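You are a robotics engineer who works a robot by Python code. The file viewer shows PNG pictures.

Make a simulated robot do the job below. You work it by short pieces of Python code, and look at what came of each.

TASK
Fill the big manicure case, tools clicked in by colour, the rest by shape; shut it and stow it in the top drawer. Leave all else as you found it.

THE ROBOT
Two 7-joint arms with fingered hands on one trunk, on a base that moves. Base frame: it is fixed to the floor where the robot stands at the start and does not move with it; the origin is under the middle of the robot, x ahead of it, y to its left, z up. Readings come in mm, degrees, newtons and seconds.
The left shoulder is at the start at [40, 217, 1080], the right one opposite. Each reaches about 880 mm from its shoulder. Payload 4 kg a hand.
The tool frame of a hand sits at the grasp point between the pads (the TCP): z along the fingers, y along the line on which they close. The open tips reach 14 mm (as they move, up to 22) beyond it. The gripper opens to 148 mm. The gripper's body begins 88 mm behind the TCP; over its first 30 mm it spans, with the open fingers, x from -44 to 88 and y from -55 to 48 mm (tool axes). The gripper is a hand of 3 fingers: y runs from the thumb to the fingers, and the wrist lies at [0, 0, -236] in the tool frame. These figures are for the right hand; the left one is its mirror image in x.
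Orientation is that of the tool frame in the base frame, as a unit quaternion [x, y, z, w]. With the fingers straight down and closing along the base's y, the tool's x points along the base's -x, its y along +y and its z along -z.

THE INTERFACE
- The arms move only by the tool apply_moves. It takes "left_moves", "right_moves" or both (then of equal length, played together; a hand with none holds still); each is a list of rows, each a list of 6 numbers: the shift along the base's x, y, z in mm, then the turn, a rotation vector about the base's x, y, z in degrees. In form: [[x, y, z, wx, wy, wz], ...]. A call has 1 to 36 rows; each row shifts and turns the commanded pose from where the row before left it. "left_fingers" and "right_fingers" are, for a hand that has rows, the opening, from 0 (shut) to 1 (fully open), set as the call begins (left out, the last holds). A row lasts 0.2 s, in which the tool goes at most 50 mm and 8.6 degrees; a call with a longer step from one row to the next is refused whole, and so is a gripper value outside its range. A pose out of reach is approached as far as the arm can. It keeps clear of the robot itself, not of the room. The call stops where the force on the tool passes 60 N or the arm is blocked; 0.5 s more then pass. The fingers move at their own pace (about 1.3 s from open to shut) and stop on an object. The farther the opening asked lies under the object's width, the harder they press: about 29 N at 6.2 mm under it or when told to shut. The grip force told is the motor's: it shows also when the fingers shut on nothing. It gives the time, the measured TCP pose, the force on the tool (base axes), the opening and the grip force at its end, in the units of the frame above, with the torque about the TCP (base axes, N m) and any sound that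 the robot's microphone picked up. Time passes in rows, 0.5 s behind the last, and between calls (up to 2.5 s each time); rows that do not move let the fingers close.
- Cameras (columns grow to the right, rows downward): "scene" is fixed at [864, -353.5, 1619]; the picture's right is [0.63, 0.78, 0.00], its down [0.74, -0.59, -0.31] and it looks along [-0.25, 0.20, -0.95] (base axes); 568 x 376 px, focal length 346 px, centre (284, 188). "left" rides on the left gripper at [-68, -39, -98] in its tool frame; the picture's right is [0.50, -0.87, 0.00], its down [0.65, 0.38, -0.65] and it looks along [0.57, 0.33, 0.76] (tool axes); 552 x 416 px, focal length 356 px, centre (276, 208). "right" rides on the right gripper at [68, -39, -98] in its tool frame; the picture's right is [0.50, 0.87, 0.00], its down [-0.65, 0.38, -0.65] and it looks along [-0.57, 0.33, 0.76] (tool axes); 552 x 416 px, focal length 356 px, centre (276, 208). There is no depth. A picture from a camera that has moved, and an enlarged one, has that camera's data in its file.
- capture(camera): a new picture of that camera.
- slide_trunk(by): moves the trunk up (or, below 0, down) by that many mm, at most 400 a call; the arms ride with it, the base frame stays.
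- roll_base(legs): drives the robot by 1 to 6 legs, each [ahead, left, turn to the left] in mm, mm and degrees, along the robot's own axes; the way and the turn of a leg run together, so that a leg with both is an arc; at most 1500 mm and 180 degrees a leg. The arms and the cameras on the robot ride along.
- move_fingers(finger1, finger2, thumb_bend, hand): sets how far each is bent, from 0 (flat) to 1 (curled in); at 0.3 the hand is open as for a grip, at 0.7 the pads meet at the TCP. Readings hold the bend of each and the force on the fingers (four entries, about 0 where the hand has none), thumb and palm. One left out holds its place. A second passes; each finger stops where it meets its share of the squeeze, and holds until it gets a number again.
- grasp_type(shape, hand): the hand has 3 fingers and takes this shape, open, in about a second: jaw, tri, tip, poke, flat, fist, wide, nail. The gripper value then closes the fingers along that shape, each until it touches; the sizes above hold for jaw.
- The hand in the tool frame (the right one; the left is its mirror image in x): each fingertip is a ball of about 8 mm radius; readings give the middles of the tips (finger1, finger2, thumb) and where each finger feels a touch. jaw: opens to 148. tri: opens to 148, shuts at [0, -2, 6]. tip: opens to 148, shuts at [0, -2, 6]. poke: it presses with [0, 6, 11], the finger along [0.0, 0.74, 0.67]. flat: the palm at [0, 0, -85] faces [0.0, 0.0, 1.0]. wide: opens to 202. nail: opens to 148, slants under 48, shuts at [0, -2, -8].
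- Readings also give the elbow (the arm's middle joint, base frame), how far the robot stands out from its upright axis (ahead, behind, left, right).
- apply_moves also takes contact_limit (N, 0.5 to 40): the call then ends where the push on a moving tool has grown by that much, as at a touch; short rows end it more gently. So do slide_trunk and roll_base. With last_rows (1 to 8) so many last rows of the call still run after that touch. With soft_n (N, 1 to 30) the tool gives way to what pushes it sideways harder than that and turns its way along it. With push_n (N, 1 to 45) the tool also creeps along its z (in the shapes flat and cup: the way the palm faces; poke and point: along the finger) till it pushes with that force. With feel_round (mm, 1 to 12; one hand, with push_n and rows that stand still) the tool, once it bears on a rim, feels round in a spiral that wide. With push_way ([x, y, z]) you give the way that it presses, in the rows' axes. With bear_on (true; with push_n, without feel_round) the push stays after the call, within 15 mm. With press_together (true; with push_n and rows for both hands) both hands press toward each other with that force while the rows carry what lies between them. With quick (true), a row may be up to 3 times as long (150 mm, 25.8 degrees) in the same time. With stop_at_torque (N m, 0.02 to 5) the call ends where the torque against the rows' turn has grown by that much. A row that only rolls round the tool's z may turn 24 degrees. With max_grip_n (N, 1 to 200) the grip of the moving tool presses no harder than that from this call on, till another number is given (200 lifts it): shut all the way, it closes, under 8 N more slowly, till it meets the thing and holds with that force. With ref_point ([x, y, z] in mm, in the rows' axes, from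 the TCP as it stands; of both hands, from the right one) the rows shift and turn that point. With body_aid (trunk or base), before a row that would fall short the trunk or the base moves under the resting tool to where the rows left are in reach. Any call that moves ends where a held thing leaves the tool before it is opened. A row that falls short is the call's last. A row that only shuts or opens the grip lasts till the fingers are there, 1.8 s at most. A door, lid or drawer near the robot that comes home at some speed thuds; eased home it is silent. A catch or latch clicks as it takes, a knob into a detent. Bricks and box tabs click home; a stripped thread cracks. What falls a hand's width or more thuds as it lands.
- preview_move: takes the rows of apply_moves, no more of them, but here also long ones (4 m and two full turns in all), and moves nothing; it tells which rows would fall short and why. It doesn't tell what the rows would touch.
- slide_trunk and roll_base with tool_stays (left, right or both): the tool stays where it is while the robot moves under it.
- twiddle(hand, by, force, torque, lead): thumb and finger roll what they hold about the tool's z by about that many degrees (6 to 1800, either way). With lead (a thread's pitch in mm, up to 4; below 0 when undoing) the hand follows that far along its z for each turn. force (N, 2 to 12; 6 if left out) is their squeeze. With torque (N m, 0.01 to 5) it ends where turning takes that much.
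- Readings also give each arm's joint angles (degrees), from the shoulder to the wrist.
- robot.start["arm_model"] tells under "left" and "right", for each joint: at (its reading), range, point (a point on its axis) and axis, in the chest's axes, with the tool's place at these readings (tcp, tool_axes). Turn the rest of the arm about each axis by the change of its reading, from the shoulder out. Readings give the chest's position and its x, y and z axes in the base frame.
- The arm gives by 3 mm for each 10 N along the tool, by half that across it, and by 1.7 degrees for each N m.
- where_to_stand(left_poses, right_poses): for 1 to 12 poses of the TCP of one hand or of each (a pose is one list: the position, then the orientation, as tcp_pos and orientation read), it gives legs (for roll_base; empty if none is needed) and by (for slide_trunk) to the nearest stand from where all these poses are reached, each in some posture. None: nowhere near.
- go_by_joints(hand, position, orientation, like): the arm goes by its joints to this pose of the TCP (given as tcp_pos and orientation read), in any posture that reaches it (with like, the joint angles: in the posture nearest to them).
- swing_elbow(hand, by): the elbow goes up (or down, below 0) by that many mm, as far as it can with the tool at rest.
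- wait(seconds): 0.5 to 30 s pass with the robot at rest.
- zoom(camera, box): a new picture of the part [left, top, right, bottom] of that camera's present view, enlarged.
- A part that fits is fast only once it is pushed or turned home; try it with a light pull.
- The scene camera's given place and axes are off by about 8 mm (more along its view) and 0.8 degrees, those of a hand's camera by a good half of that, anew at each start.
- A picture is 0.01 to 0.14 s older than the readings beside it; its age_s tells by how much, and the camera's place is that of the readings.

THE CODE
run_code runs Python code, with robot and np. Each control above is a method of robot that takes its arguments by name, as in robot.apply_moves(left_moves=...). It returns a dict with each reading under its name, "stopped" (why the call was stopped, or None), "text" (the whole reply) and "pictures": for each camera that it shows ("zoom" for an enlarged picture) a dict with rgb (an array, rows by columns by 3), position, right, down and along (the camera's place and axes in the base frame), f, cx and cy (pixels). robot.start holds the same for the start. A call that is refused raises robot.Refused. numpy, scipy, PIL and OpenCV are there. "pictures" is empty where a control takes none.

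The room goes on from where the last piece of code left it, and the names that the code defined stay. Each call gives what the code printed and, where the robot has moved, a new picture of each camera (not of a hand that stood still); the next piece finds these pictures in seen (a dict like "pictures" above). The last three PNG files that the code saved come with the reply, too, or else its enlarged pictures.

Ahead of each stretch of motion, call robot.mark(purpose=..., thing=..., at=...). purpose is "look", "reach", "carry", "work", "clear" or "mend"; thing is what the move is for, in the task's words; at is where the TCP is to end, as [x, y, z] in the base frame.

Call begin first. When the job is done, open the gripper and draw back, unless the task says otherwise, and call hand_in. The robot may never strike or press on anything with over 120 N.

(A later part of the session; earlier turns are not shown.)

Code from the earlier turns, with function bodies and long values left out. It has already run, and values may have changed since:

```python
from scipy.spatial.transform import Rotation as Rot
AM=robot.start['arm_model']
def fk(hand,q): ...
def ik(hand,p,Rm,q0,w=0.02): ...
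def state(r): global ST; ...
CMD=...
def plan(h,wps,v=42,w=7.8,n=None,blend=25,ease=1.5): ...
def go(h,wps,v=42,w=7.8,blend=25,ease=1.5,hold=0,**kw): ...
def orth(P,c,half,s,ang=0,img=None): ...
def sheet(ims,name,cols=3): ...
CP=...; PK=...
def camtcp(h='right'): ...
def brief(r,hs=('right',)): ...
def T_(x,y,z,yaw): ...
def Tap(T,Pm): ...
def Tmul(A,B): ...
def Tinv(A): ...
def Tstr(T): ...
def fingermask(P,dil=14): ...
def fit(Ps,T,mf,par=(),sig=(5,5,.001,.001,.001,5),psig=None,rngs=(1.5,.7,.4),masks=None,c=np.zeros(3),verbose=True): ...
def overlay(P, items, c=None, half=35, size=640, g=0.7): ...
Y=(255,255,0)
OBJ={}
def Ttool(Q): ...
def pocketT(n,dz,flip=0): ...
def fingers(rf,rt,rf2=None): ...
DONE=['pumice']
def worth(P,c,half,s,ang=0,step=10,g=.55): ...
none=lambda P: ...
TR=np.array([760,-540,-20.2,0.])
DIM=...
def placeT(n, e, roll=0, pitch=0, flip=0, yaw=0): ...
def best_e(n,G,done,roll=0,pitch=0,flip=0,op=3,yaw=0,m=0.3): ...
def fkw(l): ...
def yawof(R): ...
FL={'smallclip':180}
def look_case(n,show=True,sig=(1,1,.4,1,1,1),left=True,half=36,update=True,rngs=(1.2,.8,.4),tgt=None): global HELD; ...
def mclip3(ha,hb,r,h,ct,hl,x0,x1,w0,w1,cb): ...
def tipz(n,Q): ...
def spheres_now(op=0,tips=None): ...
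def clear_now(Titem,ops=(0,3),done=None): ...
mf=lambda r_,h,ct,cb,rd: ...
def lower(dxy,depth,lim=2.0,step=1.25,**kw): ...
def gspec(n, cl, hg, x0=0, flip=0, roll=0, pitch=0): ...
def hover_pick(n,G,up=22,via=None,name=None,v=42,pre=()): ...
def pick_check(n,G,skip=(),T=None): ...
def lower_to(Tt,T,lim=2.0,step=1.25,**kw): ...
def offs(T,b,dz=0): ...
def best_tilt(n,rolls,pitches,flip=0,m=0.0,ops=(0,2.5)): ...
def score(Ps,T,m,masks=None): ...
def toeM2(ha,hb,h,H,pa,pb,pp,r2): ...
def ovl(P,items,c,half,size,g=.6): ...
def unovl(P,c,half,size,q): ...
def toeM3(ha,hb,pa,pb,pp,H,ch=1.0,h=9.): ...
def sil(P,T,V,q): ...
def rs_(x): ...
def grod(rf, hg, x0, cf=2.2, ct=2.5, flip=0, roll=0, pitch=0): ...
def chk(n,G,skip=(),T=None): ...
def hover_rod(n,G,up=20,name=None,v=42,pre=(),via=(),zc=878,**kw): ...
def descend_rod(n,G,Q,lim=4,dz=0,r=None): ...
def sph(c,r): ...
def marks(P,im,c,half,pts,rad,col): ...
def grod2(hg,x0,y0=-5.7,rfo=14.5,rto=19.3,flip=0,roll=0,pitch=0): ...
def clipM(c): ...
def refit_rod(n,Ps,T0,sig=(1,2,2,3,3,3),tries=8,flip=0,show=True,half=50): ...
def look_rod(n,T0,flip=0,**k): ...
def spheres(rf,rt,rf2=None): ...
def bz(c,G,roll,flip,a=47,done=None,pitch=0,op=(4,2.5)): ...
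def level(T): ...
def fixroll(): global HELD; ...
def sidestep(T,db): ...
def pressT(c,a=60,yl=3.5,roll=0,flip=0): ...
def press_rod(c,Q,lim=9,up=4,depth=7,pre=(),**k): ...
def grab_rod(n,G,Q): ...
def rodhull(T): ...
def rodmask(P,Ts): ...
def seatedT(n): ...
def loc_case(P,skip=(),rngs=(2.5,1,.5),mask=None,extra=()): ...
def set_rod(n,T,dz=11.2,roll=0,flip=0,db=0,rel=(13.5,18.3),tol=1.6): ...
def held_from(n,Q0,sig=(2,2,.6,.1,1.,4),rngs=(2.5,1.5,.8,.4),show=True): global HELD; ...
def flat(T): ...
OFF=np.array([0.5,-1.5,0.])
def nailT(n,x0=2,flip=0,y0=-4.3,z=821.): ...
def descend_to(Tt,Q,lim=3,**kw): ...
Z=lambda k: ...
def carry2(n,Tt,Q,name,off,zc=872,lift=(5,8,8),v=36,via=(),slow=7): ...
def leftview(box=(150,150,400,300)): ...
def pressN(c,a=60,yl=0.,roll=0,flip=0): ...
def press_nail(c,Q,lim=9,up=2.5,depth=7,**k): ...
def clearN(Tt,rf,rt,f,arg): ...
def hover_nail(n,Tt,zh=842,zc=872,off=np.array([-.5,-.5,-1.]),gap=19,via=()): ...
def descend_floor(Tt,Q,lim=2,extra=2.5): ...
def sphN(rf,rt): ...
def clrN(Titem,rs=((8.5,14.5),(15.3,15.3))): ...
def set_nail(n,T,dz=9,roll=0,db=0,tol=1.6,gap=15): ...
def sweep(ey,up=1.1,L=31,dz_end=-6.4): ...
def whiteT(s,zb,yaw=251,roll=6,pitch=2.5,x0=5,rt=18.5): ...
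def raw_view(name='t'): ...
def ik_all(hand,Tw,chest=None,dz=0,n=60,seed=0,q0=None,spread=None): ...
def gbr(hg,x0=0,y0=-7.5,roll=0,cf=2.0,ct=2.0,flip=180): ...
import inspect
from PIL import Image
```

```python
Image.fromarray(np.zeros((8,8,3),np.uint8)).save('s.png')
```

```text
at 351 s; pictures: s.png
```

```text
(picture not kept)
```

```python
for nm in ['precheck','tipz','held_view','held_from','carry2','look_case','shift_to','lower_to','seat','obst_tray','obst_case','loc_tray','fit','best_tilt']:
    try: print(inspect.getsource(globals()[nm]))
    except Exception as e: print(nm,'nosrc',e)
print(OBJ['brush'], DIM['brush'], PK['brush'], OFF, CP, TR, CMD)
Image.fromarray(np.zeros((8,8,3),np.uint8)).save('s.png')
```

```text
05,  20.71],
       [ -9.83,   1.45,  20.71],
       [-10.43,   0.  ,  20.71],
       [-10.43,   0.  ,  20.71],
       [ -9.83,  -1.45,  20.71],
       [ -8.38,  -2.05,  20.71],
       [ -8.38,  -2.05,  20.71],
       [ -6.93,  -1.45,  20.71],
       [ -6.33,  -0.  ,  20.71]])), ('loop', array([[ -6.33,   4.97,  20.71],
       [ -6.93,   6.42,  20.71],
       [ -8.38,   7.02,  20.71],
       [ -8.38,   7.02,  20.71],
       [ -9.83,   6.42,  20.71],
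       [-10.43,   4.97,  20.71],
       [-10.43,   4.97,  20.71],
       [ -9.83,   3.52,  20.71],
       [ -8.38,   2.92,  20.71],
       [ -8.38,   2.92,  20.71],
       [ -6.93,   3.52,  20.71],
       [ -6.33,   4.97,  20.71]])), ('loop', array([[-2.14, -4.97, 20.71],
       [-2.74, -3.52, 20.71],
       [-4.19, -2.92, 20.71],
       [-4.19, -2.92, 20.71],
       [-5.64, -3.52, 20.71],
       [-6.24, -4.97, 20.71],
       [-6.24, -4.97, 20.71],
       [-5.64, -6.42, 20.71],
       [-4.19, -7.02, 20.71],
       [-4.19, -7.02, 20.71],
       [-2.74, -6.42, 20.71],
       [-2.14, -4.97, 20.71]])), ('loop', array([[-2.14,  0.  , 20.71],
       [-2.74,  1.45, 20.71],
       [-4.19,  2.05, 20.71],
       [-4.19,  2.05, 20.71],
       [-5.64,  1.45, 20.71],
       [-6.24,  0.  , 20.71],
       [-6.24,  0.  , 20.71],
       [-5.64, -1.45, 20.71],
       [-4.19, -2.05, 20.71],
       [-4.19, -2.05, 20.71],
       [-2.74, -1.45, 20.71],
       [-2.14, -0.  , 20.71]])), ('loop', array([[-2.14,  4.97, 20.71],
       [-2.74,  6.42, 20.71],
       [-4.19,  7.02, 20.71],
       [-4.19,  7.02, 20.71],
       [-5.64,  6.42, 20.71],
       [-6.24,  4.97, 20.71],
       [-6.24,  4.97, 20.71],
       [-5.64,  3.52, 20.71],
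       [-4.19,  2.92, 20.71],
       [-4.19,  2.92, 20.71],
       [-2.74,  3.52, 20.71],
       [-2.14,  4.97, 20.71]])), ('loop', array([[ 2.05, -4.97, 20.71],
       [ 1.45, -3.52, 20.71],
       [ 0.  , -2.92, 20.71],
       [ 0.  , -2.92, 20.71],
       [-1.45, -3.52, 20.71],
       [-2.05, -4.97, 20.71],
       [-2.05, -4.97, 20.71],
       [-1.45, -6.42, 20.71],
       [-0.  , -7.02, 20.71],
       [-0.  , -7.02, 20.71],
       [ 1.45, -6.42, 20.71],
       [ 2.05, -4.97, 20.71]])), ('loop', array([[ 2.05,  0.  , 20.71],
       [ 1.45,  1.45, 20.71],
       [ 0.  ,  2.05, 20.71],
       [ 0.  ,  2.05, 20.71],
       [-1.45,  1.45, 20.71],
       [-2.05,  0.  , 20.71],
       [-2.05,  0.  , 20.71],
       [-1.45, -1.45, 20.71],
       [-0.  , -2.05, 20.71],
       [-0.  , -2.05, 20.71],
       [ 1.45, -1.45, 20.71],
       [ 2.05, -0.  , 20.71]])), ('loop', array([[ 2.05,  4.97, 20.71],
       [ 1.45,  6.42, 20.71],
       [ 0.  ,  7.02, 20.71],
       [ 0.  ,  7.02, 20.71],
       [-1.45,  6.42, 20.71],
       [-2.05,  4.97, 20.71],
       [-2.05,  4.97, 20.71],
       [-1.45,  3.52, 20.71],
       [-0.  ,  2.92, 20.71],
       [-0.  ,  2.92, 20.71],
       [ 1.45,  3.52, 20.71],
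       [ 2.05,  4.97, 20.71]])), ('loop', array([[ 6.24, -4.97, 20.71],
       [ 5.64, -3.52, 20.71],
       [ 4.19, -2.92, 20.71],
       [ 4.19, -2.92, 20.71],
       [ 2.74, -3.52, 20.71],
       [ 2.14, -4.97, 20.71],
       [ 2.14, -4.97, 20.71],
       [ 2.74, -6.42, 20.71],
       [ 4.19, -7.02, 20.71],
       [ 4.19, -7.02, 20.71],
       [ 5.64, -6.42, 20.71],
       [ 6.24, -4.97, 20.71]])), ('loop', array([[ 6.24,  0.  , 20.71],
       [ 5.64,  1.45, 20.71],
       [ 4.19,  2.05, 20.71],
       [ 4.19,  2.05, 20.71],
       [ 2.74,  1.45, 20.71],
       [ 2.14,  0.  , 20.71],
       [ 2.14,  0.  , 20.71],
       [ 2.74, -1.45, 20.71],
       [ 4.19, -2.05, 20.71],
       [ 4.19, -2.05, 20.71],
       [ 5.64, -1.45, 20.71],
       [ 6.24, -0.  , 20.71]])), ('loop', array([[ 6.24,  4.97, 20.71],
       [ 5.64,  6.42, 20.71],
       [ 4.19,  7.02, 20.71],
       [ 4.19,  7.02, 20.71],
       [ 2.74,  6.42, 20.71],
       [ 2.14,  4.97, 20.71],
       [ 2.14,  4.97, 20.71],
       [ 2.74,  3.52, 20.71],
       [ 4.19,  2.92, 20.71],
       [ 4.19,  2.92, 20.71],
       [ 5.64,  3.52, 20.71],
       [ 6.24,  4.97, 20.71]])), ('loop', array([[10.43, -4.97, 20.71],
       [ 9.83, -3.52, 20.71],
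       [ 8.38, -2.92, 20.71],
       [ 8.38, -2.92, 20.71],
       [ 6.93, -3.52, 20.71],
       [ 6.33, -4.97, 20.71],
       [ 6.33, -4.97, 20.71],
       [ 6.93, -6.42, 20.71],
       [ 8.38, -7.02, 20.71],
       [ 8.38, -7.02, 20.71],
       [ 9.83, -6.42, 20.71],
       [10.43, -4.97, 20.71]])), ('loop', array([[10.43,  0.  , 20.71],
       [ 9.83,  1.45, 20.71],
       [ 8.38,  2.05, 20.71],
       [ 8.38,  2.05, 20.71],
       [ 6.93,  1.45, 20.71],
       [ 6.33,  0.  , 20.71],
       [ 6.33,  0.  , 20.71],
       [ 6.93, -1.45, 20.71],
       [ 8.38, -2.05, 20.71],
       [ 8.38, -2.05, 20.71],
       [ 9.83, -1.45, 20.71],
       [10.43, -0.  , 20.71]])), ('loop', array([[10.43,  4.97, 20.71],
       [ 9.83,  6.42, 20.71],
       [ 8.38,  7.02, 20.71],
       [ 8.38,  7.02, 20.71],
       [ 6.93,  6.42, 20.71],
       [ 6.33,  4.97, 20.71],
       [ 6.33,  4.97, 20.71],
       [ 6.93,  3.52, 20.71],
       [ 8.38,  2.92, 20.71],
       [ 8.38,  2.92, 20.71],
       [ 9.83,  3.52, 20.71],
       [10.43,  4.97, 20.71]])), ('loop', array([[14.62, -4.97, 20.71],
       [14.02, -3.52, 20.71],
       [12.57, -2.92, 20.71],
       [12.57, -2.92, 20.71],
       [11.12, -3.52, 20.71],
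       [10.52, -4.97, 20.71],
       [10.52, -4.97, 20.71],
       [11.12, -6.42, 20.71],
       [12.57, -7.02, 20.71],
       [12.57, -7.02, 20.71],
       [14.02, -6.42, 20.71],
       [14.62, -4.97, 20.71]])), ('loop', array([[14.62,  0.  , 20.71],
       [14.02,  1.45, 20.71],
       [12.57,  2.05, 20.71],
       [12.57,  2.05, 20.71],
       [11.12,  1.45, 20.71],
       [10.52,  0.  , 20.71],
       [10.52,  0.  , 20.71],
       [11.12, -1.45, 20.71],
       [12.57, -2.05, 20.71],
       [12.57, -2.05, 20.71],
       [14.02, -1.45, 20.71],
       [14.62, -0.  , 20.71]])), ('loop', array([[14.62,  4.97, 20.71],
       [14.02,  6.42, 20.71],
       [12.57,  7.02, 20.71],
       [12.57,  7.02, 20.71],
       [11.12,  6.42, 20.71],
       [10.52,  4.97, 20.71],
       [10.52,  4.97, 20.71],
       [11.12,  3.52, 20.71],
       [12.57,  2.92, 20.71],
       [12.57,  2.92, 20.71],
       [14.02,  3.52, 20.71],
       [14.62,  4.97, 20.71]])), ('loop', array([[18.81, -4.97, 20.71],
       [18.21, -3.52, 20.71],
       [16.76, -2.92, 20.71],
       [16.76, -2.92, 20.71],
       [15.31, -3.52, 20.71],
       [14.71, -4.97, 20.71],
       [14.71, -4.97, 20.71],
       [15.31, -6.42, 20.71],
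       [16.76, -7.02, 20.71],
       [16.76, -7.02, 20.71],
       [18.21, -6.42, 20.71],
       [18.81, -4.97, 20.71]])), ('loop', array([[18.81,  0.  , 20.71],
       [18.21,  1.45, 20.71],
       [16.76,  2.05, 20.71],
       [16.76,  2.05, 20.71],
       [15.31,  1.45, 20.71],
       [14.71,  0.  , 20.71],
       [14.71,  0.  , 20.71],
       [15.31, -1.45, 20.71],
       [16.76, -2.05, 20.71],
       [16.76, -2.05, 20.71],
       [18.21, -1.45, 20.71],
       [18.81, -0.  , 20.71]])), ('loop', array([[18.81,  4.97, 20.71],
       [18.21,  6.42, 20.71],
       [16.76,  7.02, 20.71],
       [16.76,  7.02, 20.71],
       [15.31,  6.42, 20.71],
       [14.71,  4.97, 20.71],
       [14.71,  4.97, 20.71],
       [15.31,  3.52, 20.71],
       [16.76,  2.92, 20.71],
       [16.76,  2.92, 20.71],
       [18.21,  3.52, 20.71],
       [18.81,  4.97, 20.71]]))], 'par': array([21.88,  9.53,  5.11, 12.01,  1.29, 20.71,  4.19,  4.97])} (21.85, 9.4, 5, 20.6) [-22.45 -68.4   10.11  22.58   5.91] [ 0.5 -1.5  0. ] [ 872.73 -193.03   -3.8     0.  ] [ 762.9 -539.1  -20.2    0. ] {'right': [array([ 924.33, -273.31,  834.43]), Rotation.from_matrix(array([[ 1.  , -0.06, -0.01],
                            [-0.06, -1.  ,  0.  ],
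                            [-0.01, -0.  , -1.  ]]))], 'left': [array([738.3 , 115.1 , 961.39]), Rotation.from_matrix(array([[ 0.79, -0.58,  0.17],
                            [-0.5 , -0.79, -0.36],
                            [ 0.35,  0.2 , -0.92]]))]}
at 351 s; pictures: s.png
```

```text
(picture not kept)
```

```python
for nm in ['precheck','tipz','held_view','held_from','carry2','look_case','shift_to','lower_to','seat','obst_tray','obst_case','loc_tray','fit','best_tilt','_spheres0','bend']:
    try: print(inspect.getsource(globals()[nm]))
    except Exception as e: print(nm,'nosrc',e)
print(Tstr(OBJ['brush']['T']), ST['right_joint angles'], AM['right']['range'])
Image.fromarray(np.zeros((8,8,3),np.uint8)).save('s.png')
```

```text
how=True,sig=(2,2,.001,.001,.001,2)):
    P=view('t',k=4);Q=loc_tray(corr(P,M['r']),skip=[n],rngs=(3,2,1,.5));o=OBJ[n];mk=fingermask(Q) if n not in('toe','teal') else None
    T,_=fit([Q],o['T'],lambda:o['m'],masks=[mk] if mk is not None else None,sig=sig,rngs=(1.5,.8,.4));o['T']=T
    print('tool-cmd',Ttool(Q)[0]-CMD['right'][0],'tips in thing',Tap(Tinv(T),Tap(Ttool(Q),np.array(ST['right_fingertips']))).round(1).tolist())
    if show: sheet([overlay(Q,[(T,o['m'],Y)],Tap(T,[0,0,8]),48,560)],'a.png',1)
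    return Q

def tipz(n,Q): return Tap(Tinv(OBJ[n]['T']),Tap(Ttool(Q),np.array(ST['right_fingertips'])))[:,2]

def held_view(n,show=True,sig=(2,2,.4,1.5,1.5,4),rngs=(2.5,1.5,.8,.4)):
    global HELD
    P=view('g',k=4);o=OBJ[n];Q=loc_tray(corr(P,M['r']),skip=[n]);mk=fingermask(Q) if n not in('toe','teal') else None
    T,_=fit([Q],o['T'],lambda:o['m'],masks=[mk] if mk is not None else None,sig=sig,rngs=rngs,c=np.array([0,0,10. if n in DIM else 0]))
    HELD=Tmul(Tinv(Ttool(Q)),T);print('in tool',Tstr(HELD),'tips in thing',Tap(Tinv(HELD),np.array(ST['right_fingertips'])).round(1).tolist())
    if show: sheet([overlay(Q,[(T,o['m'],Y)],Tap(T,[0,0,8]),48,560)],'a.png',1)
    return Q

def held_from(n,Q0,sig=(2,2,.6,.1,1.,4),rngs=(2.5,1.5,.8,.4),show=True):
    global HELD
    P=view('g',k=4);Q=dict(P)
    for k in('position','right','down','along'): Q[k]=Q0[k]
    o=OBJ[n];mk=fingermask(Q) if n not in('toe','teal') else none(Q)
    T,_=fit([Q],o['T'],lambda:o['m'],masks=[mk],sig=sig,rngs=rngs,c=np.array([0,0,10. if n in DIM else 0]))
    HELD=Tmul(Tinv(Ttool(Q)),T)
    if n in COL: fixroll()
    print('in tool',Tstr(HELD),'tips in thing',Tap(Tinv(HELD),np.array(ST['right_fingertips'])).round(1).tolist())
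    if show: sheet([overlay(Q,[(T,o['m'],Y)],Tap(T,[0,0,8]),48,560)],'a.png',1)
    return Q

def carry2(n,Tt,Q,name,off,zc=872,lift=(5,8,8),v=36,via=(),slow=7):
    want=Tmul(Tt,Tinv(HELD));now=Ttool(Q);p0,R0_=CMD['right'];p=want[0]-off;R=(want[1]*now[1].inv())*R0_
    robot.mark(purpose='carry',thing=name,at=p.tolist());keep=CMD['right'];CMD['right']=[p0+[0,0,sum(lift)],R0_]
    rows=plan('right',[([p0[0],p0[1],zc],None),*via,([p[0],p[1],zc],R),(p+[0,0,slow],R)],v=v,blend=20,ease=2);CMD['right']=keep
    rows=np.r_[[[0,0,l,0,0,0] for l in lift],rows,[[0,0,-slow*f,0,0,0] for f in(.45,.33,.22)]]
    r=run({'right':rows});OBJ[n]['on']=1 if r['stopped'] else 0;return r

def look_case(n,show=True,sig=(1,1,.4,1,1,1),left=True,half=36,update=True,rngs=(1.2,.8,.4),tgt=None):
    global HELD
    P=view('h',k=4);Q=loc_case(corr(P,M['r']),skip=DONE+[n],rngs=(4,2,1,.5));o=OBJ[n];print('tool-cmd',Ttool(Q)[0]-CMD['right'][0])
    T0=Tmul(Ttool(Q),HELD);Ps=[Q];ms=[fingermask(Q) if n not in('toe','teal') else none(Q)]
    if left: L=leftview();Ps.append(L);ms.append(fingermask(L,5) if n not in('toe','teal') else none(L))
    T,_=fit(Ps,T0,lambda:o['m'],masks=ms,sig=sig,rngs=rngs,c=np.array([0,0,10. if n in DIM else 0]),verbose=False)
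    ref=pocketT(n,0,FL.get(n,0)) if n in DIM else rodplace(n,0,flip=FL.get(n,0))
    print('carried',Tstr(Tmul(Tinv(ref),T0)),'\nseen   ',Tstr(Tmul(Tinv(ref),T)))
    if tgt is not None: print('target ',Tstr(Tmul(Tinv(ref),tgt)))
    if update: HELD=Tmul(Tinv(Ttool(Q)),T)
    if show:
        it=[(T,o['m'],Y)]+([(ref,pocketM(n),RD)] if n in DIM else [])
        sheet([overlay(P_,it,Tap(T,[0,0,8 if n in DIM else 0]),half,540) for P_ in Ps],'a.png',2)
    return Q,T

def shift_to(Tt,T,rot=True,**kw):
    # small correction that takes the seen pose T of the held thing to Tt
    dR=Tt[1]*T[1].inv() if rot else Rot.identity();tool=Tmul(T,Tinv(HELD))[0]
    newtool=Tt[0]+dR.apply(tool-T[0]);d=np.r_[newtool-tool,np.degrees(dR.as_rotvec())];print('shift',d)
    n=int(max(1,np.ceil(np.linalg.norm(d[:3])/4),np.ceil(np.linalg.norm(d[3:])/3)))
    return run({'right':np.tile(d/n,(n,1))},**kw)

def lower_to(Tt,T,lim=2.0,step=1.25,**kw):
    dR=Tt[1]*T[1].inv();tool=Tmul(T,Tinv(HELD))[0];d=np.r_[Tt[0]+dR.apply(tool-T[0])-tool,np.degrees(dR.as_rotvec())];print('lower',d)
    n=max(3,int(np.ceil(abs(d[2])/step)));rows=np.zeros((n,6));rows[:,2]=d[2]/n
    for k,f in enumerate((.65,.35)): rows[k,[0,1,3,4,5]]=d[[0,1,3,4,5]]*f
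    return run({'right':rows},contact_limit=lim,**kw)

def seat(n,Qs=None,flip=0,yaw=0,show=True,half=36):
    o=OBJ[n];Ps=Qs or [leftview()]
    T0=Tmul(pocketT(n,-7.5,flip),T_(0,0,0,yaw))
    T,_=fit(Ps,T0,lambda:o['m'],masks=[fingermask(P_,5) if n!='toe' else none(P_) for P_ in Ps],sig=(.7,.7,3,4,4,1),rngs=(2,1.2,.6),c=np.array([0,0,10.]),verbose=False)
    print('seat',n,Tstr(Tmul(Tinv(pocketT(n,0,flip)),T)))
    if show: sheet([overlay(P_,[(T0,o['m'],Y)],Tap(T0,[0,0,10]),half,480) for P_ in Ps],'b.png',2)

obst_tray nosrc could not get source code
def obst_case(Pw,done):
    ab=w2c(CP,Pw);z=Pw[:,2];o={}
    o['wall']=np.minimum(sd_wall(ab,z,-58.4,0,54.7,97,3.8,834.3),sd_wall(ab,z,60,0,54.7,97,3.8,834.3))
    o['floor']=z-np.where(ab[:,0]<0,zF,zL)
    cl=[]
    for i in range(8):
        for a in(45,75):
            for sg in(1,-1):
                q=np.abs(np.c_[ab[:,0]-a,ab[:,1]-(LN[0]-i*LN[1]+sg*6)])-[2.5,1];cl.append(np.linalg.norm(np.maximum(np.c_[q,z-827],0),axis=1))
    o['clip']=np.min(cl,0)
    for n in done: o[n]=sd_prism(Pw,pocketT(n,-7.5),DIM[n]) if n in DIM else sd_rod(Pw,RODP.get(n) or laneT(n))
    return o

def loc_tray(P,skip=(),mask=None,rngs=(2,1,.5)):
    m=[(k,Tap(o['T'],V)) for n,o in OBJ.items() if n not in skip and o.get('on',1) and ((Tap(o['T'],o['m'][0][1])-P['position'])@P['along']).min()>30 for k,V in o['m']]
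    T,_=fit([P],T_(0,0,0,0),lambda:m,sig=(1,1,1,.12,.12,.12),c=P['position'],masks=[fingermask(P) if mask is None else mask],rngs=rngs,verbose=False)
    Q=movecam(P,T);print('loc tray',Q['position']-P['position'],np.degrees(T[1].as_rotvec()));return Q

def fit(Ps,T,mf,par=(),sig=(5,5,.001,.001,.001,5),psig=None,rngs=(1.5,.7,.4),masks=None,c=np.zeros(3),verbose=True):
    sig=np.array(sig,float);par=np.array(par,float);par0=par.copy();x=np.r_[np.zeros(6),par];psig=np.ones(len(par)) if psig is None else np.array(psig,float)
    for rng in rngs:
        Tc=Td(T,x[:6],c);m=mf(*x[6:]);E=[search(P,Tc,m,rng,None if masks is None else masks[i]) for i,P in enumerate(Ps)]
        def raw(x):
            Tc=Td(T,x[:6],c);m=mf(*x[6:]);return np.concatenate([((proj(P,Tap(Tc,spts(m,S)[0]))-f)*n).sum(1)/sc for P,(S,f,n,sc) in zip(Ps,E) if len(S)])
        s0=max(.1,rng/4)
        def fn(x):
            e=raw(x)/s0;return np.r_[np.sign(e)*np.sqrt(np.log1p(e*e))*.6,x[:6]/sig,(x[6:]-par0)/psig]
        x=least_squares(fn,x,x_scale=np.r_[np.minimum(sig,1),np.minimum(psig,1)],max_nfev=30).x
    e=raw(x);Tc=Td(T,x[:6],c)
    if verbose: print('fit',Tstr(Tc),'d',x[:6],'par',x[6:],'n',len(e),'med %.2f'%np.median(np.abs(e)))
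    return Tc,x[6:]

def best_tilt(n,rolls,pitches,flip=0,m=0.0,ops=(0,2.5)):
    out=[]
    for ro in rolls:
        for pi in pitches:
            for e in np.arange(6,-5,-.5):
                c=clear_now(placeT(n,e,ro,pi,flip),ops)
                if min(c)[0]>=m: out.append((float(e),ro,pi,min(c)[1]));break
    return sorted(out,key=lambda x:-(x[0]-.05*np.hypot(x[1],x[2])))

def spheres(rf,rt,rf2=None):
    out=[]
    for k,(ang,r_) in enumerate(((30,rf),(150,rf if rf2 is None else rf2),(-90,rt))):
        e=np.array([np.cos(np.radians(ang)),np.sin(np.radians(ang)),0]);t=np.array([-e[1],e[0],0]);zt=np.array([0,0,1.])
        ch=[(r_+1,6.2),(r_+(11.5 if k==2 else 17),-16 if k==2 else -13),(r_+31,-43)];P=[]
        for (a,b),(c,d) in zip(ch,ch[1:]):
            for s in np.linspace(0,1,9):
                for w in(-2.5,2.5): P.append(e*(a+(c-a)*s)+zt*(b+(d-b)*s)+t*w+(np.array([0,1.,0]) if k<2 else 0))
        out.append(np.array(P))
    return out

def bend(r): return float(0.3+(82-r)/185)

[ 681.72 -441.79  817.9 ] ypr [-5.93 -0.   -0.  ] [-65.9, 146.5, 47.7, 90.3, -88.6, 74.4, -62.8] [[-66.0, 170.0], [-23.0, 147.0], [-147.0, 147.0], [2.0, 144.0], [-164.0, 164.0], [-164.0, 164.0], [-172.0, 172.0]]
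at 351 s; pictures: s.png
```

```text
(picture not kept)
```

```python
np.set_printoptions(precision=1,suppress=True,linewidth=160)
for hg in (15,15.5,16):
  for x0 in (0,3):
    G=gbr(hg,x0,cf=1.2,ct=.8);chk('brush',G)
G=gbr(15.5,2,cf=1.2,ct=.8)
Tg=Tmul(OBJ['brush']['T'],G[0]);print(Tstr(Tg),yawof(Tg[1]))
for flip,rolls in ((180,(0,4,8,12)),(0,(-8,-12,-16))):
    for ro in rolls: print(flip,ro,best_e('brush',G[:3],DONE,ro,0,flip,op=2.5))
Tp=Tmul(placeT('brush',3,8,0,180),G[0]);print(Tstr(Tp),yawof(Tp[1]))
for nm,T in (('grasp',Tg),('place',Tp)):
    S=ik_all('right',T,n=50)
    S=sorted(S,key=lambda s:s[0][0])
    print(nm)
    for q,m,e in S[::2]: print('  ',q,round(m),e)
Image.fromarray(np.zeros((8,8,3),np.uint8)).save('s.png')
```

```text
brush yaw 174 [15.6 22.7 21.  25. ] open [(4.1, 'rail35'), (0.2, 'rail35'), (0.2, 'rail85')] shut [(5.2, 'rail35'), (1.0, 'rail35'), (0.6, 'rail85')]
brush yaw 174 [15.6 22.7 21.  25. ] open [(4.7, 'rail35'), (0.2, 'rail35'), (0.2, 'rail85')] shut [(5.8, 'rail35'), (1.4, 'rail35'), (0.4, 'rail85')]
brush yaw 174 [15.6 22.7 21.  25. ] open [(4.4, 'rail35'), (0.7, 'rail35'), (0.7, 'rail85')] shut [(5.6, 'rail35'), (1.5, 'rail35'), (1.0, 'rail85')]
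brush yaw 174 [15.6 22.7 21.  25. ] open [(5.0, 'rail35'), (0.7, 'rail35'), (0.7, 'rail85')] shut [(6.1, 'rail35'), (1.8, 'rail35'), (0.9, 'rail85')]
brush yaw 174 [15.6 22.7 21.  25. ] open [(4.8, 'rail35'), (1.2, 'rail35'), (1.2, 'rail85')] shut [(5.9, 'rail35'), (1.9, 'rail35'), (1.5, 'rail85')]
brush yaw 174 [15.6 22.7 21.  25. ] open [(5.3, 'rail35'), (1.2, 'rail35'), (1.2, 'rail85')] shut [(6.4, 'rail35'), (2.3, 'rail35'), (1.4, 'rail85')]
[ 682.9 -449.5  839.6] ypr [ -5.9  -0.  180. ] 174.0676348152693
180 0 (-1.0, 'wall')
180 4 (1.0, 'wall')
180 8 (3.0, 'bottle')
180 12 (0.5, 'bottle')
0 -8 (3.0, 'wall')
0 -12 (3.0, 'bottle')
0 -16 (0.5, 'bottle')
[ 835.4 -261.1  842.2] ypr [ -93.8    0.  -172. ] 86.2038690286863
grasp
   [ -36.    91.3   34.6  130.4  124.  -107.   171.2] 1 [ 454.1 -609.6 1083.8]
   [-26.4 147.  -24.6 130.4 130.2 -21.1 117.2] 0 [ 576.8 -454.  1333.6]
   [-25.9 146.  -24.  130.4 -63.4  22.5 -71.5] 1 [ 572.8 -459.1 1331.8]
   [-16.9 127.1 -14.2 130.4 114.7 -50.1 145.4] 14 [ 509.3 -540.5 1274.3]
   [-14.4 120.8 -11.2 130.4 114.6 -59.5 150.1] 14 [ 493.  -561.3 1246.9]
   [   8.1   75.9    2.6  130.4  137.7 -136.7 -172. ] 0 [ 461.2 -599.5  995.1]
   [   8.4   74.2    3.6  130.4 -148.8  140.7  -98.2] 14 [ 463.1 -597.   985.7]
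   [  58.9   89.1  -59.1  130.4 -125.8  109.7  -78.3] 14 [ 454.  -609.7 1074.8]
   [  64.6   89.2  -64.8  130.4 -125.7  109.5  -78.2] 14 [ 454.  -609.7 1075.4]
   [  70.7  -10.6   71.1  130.4  -22.7 -150.1   42.4] 12 [ 766.  -205.7  966.6]
   [  77.5  -12.4   78.   130.4  -37.9 -132.6   28.5] 11 [ 774.7 -194.9 1005.4]
   [ 81.3 -13.1  81.8 130.4  48.7 124.8 115.8] 10 [ 777.8 -191.1 1027.1]
   [  91.7  -13.6   92.3  130.4  -56.5 -106.    12.8] 9 [ 780.7 -188.  1087.1]
   [ 96.2 -13.3  96.8 130.4 -61.  -98.6   9.5] 10 [ 779.4 -190.  1112.9]
   [122.3  -3.7 123.3 130.4  65.5  55.4 148.2] 14 [ 737.  -246.3 1259.2]
   [129.4   1.7 130.5 130.4  64.4  42.4 155.5] 14 [ 712.7 -278.2 1293.9]
   [ 142.3   15.4  143.7  130.4   42.4   17.8 -172. ] 0 [ 650.5 -358.9 1337.5]
   [ 145.5   19.9  147.   130.4   18.6   13.3 -146.6] 0 [ 631.  -384.2 1341.9]
place
   [ -66.   134.5   56.6  119.3 -112.9   78.1   52.5] 0 [ 675.9 -487.7 1173.9]
   [-50.6 147.   31.3 119.3 -95.8  51.6  59.4] 0 [ 678.4 -430.5 1257.7]
   [  57.    40.4  -43.7  119.4  143.4 -164.   -40.8] 0 [ 675.5 -465.7  937.1]
   [  63.1   44.4  -53.3  119.3 -164.   143.9   10.8] 0 [ 675.  -483.2  968.3]
   [  68.9   47.   -61.7  119.3  124.3 -132.7  -61.8] 25 [ 674.8 -493.8  994.5]
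   [  79.9   49.7  -76.8  119.3 -140.1  117.3   32.2] 24 [ 674.6 -504.6 1039.2]
   [ 96.9  50.1 -99.7 119.3 114.  -98.1 -76.5] 25 [ 674.9 -505.8 1103.6]
   [ 126.2   36.9 -142.7  119.3  110.8  -58.6  -90.5] 4 [ 677.6 -449.3 1237.3]
at 351 s; pictures: s.png
```

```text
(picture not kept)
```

```python
c=np.array(ST['chest position']);A=np.array(ST['chest axes']).T
def W2C(T): return A.T@(T[0]-c),A.T@T[1].as_matrix()
def FKW(q,h='right'):
    p,R,pts=fk(h,q);return A@p+c,Rot.from_matrix(A@R),[A@x+c for x in pts]
q0=np.array(ST['right_joint angles'])
print(FKW(q0)[0],CMD['right'][0])
p0,R0=CMD['right']
for start in ([924,-273,900],[860,-320,905],[780,-380,905]):
    qs,e=ik('right',*W2C((np.array(start,float),R0)),q0);print('start',start,qs,e)
    for zz in (900,):
      for q1 in (60,80):
        qe,e=ik('right',*W2C((np.array([683,-449.5,zz]),Tg[1])),np.array([q1,85,-q1,130,-126,110,-78.]));print(' end',qe,e)
        P=np.array([FKW(qs+(qe-qs)*s)[0] for s in np.linspace(0,1,9)]);print(P.T)
        print('  tilt',[round(np.degrees(np.arccos(-FKW(qs+(qe-qs)*s)[1].as_matrix()[2,2]))) for s in np.linspace(0,1,9)])
rows=plan('right',[([924,-273,890],None),([700,-437,900],Tg[1])],blend=20,ease=2)
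print(robot.preview_move(right_moves=rows.tolist())['text'])
Image.fromarray(np.zeros((8,8,3),np.uint8)).save('s.png')
```

```text
[ 918.7 -272.1  838. ] [ 924.3 -273.3  834.4]
start [924, -273, 900] [-60.1 147.   48.8  87.3 -85.7  82.6 -70.1] 0.002540398606478539
 end [  67.6   87.9  -54.3  129.3 -126.3  125.6  -86.4] 0.004635669759991318
[[ 924.   894.   835.8  768.5  711.2  675.8  663.8  669.2  683. ]
 [-273.  -390.5 -482.2 -541.  -565.9 -560.6 -532.9 -492.5 -449.5]
 [ 900.   964.  1004.7 1013.2  994.   960.2  926.9  905.4  900. ]]
  tilt [0, 9, 14, 14, 10, 6, 2, 1, 0]
 end [  87.    88.3  -74.2  129.3 -125.2  124.2  -85.7] 0.0032876571482248957
[[ 924.   892.3  825.   748.3  687.9  656.7  653.1  665.9  683. ]
 [-273.  -403.8 -504.5 -565.7 -586.4 -572.7 -536.2 -490.8 -449.5]
 [ 900.   974.2 1019.5 1023.8  994.8  952.3  916.1  898.   900. ]]
  tilt [0, 11, 15, 14, 10, 4, 1, 3, 0]
start [860, -320, 905] [-52.3 136.1  44.3 102.8 -89.5  81.5 -66.1] 0.0024812387556608397
 end [  67.6   87.9  -54.3  129.3 -126.3  125.6  -86.4] 0.004635669759991318
[[ 860.   830.7  785.8  738.1  699.2  675.4  667.6  671.9  683. ]
 [-320.  -409.  -475.6 -516.9 -533.4 -528.7 -508.7 -480.  -449.5]
 [ 905.   946.7  970.7  973.5  959.4  937.   915.6  902.2  900. ]]
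  tilt [0, 7, 10, 9, 7, 4, 1, 1, 0]
 end [  87.    88.3  -74.2  129.3 -125.2  124.2  -85.7] 0.0032876571482248957
[[ 860.   828.4  777.   723.4  682.8  662.2  660.   669.4  683. ]
 [-320.  -419.8 -493.  -535.4 -548.1 -536.9 -510.3 -478.2 -449.5]
 [ 905.   953.3  979.4  978.7  958.   930.1  907.1  896.4  900. ]]
  tilt [0, 7, 10, 10, 6, 2, 1, 2, 0]
start [780, -380, 905] [-40.9 121.   36.8 117.5 -97.4  86.2 -67. ] 0.006953845373747135
 end [  67.6   87.9  -54.3  129.3 -126.3  125.6  -86.4] 0.004635669759991318
[[ 780.   756.8  729.7  704.3  684.9  673.9  671.2  675.   683. ]
 [-380.  -431.3 -467.9 -489.6 -497.5 -494.1 -482.6 -466.5 -449.5]
 [ 905.   924.   932.8  931.8  923.8  913.   903.5  898.6  900. ]]
  tilt [0, 3, 5, 4, 3, 1, 0, 1, 0]
 end [  87.    88.3  -74.2  129.3 -125.2  124.2  -85.7] 0.0032876571482248957
[[ 780.   754.4  723.5  695.4  675.7  666.6  666.9  673.6  683. ]
 [-380.  -438.1 -478.2 -499.9 -505.2 -497.8 -482.6 -464.9 -449.5]
 [ 905.   926.9  935.9  932.5  921.1  907.7  897.7  894.7  900. ]]
  tilt [0, 4, 5, 4, 2, 1, 2, 2, 0]
every row is in reach
right fingertips at the last pose, as now bent (base frame): [[705.0, -441.0, 900.0], [690.0, -439.0, 900.0], [699.0, -428.0, 895.0]]
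at 351 s; pictures: scene, s.png
```

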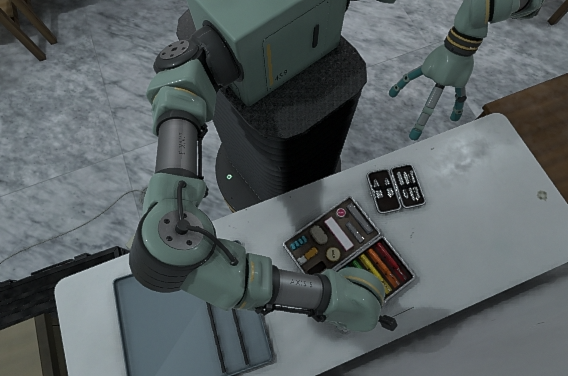

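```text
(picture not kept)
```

```python
hov=np.array([*(Tg[0]-OFF)[:2],888.])
robot.mark(purpose='reach',thing='nail brush',at=(Tg[0]-OFF).tolist())
r=go('right',[([924,-273,892],None),([790,-372,900],Tg[1])],blend=25,ease=1.5)
print(r['stopped'],ST['right_joint angles'])
if not r['stopped']:
    r=state(robot.go_by_joints(hand='right',position=hov.tolist(),orientation=Tg[1].as_quat().tolist(),like=[72,82,-70,129,-130,116,-80]));brief(r)
    CMD['right']=[hov.copy(),Tg[1]];print(camtcp('right')[0],yawof(camtcp('right')[1]),ST['right_joint angles'],ST['right_elbow'],ST['chest position'])
Image.fromarray(np.zeros((8,8,3),np.uint8)).save('s.png')
```

```text
right t 351.4 tcp [ 924.3 -272.6  842.7] err [0. 0. 0.] rot [0. 0. 0.] F [0.5, 0.5, -1.0] gap 0.2 grip 0.1 stopped stopped in row 3 (right hand): the held thing left the tool; the commanded pose is now the measured one
   tips [[6.4, 4.9, 2.7], [-6.9, 3.3, 2.1], [0.5, -8.7, 5.5]] ff [0.0, 0.1, 0.1, 0.0, 0.0, 0.0]
  >> stopped in row 3 (right hand): the held thing left the tool; the commanded pose is now the measured one
stopped in row 3 (right hand): the held thing left the tool; the commanded pose is now the measured one [-64.4, 146.9, 46.6, 90.2, -86.9, 74.5, -63.8]
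at 351 s; pictures: scene, right, s.png
```

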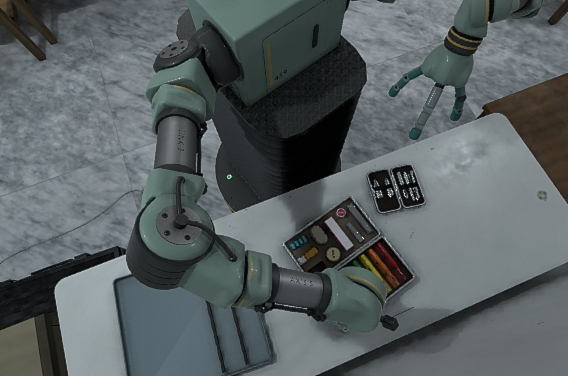

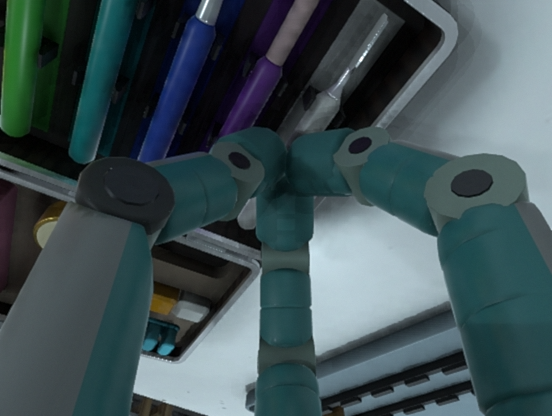

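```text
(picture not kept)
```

```python
robot.mark(purpose='reach',thing='nail brush',at=(Tg[0]-OFF).tolist())
r=go('right',[([924,-273,892],None),([790,-372,900],Tg[1])],blend=25,ease=1.5)
print(r['stopped'],ST['right_joint angles'])
if not r['stopped']:
    r=state(robot.go_by_joints(hand='right',position=hov.tolist(),orientation=Tg[1].as_quat().tolist(),like=[72,82,-70,129,-130,116,-80]));brief(r)
    CMD['right']=[hov.copy(),Tg[1]];print(camtcp('right')[0],yawof(camtcp('right')[1]),ST['right_joint angles'],ST['right_elbow'],ST['chest position'])
Image.fromarray(np.zeros((8,8,3),np.uint8)).save('s.png')
```

```text
right t 354.2 tcp [ 790.1 -371.4  898.9] err [ 0.1  0.6 -1.1] rot [-0.1 -0.2  0.1] F [-0.1, 0.7, 0.6] gap 0.9 grip 0.0 stopped None
   tips [[8.7, 4.9, 5.8], [-7.4, 3.5, 7.3], [0.5, -8.7, 5.5]] ff [0.0, 0.0, 0.0, 0.1, 0.0, 0.0]
None [-42.3, 123.0, 37.0, 117.9, -97.2, 83.6, -61.7]
right t 359.0 tcp [ 682.3 -447.   888.5] err [-107.7  -75.   -11.5] rot [ 0.   0.1 -0.1] F [0.0, 0.2, -0.1] gap 0.8 grip 0.2 stopped None
   tips [[8.7, 4.9, 5.8], [-7.4, 3.5, 7.3], [0.5, -8.7, 5.5]] ff [0.0, 0.0, 0.1, 0.0, 0.1, 0.1]
[ 682.3 -447.   888.5] 173.94336136169255 [53.9, 88.2, -43.0, 130.8, -126.1, 122.6, -83.7] [457.1, -610.7, 1081.9] [382.0, -31.4, 1078.7]
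at 359 s; pictures: scene, right, s.png
```

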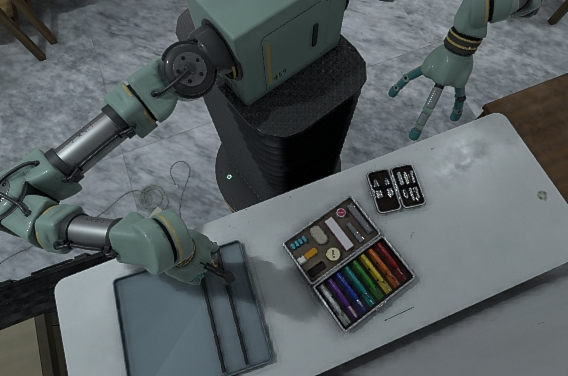

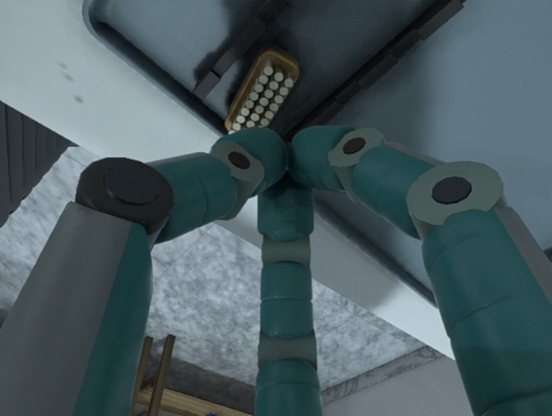

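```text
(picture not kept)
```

```python
fingers(G[3],G[4])
r=go('right',[(np.array([*hov[:2],862.]),None)],v=12,ease=1.5)
Q=raw_view('t');o=OBJ['brush']
T,_=fit([Q],o['T'],lambda:o['m'],masks=[fingermask(Q)],sig=(3,3,2,.001,.001,2),rngs=(3,2,1,.5))
print('tool',Tstr(Ttool(Q)),'cmd',CMD['right'][0])
sheet([overlay(Q,[(T,o['m'],Y)],Tap(T,[0,0,8]),48,700)],'a.png',1)
print(ST['right_joint angles'])
```

```text
right t 360.4 tcp [ 682.6 -446.9  888.6] err [0.2 1.1 0.6] rot [ 0.1  0.  -0.1] F [-0.08, 0.14, -0.02] gap 12.7 grip 0.1 stopped None
   tips [[12.8, 8.1, 5.9], [-13.4, 6.9, 5.6], [-0.4, -15.6, 6.1]] ff [0.0, 0.0, 0.0, 0.0, 0.0, 0.1]
right t 361.7 tcp [ 683.1 -447.7  862.7] err [0.7 0.3 0.7] rot [0.1 0.1 0. ] F [-0.2, -1.0, -0.3] gap 24.2 grip 0.1 stopped None
   tips [[17.9, 9.2, 6.4], [-17.8, 9.4, 5.2], [-0.2, -25.7, 6.1]] ff [0.0, 0.0, 0.1, 0.0, 0.0, 0.0]
fit [ 679.8 -440.8  815.6] ypr [-6.2 -0.  -0. ] d [-1.9  1.  -2.3 -0.  -0.  -0.3] par [] n 242 med 0.17
tool [ 683.1 -447.7  862.7] ypr [  -5.9    0.1 -179.9] cmd [ 682.4 -448.   862. ]
[50.2, 89.0, -45.4, 131.3, -125.5, 115.0, -80.0]
at 362 s; pictures: scene, right, a.png
```

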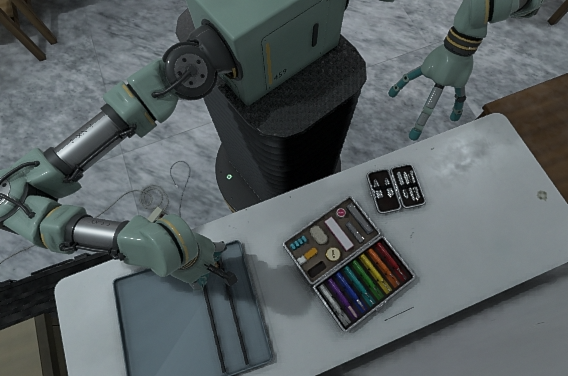

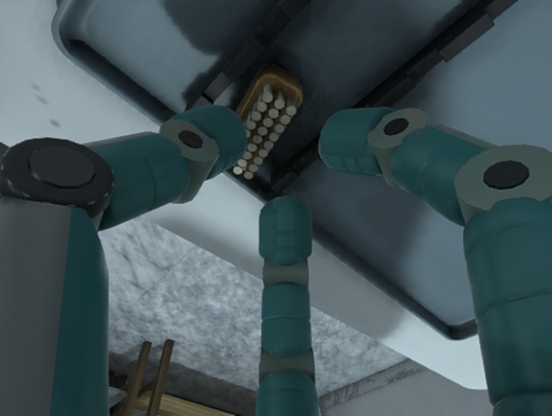

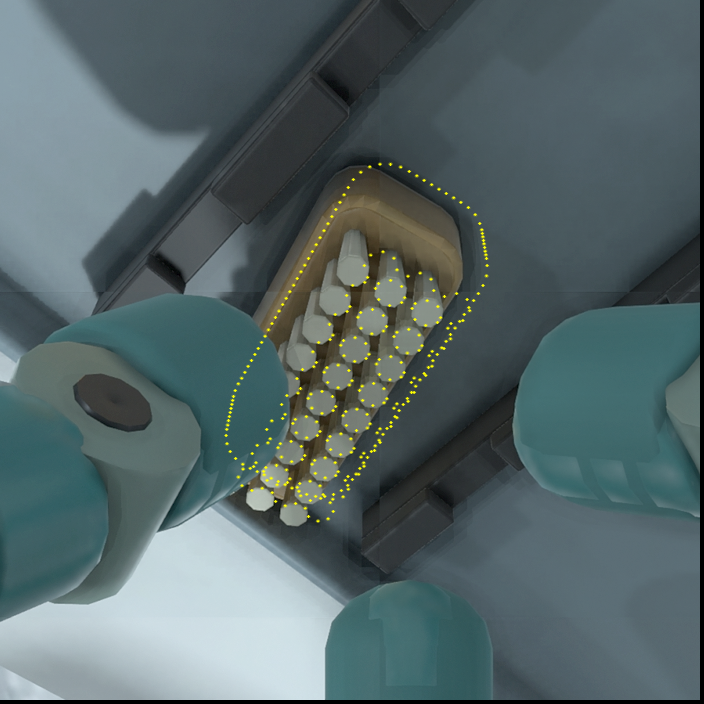

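```python
np.set_printoptions(precision=2,suppress=True,linewidth=160)
res=[];mk=fingermask(Q)
for dx in (-4.19,0,4.19):
  for dy in (-4.97,0,4.97):
    T0=Tmul(T,T_(dx,dy,0,0))
    T1,_=fit([Q],T0,lambda:o['m'],masks=[mk],sig=(3,3,2,.001,.001,2),rngs=(1.2,.8,.4),verbose=False)
    res.append((score([Q],T1,o['m'],[mk]),dx,dy,T1));print(dx,dy,res[-1][0],Tstr(T1))
Tb=max(res,key=lambda x:np.ravel(x[0])[0])[3]
sheet([overlay(Q,[(Tb,o['m'],Y)],Tap(Tb,[0,0,8]),40,700)],'a.png',1)
```

```text
-4.19 -4.97 183 [ 675.36 -445.18  816.32] ypr [-6.6 -0.  -0. ]
-4.19 0 208 [ 675.19 -440.35  815.  ] ypr [-6.57 -0.   -0.  ]
-4.19 4.97 175 [ 675.94 -435.35  815.25] ypr [-6.93 -0.   -0.  ]
0 -4.97 171 [ 679.71 -445.78  816.62] ypr [-6.75 -0.   -0.  ]
0 0 219 [ 680.   -440.65  816.03] ypr [-6.55 -0.   -0.  ]
0 4.97 195 [ 680.93 -435.47  816.77] ypr [-6.47 -0.   -0.  ]
4.19 -4.97 164 [ 684.07 -445.73  816.82] ypr [-5.08 -0.   -0.  ]
4.19 0 204 [ 683.72 -441.31  815.15] ypr [-6.54 -0.   -0.  ]
4.19 4.97 184 [ 684.66 -436.05  815.97] ypr [-6.03 -0.   -0.  ]
at 362 s; pictures: a.png
```

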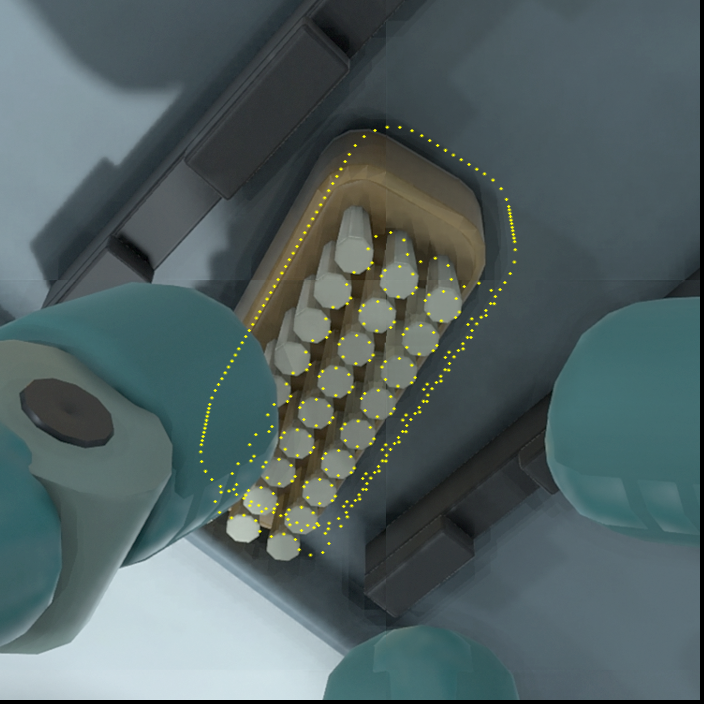

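```python
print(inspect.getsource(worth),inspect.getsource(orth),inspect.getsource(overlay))
ims=[worth(Q,np.array([681.7,-441.8,z]),32,10,0,5) for z in (838.6,829.9)]
sheet(ims,'a.png',2)
sheet([overlay(Q,[(r_[3],o['m'],Y)],Tap(Tb,[0,0,8]),40,420) for r_ in res],'b.png',3)
```

```text
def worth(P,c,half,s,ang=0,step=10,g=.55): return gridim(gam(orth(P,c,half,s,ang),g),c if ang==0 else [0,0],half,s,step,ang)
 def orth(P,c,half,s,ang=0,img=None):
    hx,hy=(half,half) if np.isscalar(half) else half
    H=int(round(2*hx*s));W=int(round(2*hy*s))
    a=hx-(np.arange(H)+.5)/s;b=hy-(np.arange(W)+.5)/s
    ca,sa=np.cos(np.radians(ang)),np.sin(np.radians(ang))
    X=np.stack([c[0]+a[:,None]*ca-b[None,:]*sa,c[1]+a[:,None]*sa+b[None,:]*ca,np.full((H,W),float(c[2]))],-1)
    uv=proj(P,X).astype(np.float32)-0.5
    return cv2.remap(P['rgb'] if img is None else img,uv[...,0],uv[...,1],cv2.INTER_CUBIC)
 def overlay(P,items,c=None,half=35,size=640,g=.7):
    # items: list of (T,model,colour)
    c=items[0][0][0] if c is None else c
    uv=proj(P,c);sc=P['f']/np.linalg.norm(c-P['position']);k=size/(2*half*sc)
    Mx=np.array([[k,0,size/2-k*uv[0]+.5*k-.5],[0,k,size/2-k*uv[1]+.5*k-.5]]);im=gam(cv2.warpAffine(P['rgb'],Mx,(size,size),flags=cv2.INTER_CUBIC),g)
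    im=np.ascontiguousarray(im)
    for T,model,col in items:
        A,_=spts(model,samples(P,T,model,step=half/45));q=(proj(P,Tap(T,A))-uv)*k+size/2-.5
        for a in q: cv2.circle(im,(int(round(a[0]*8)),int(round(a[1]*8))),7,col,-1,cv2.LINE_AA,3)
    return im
at 362 s; pictures: a.png, b.png
```

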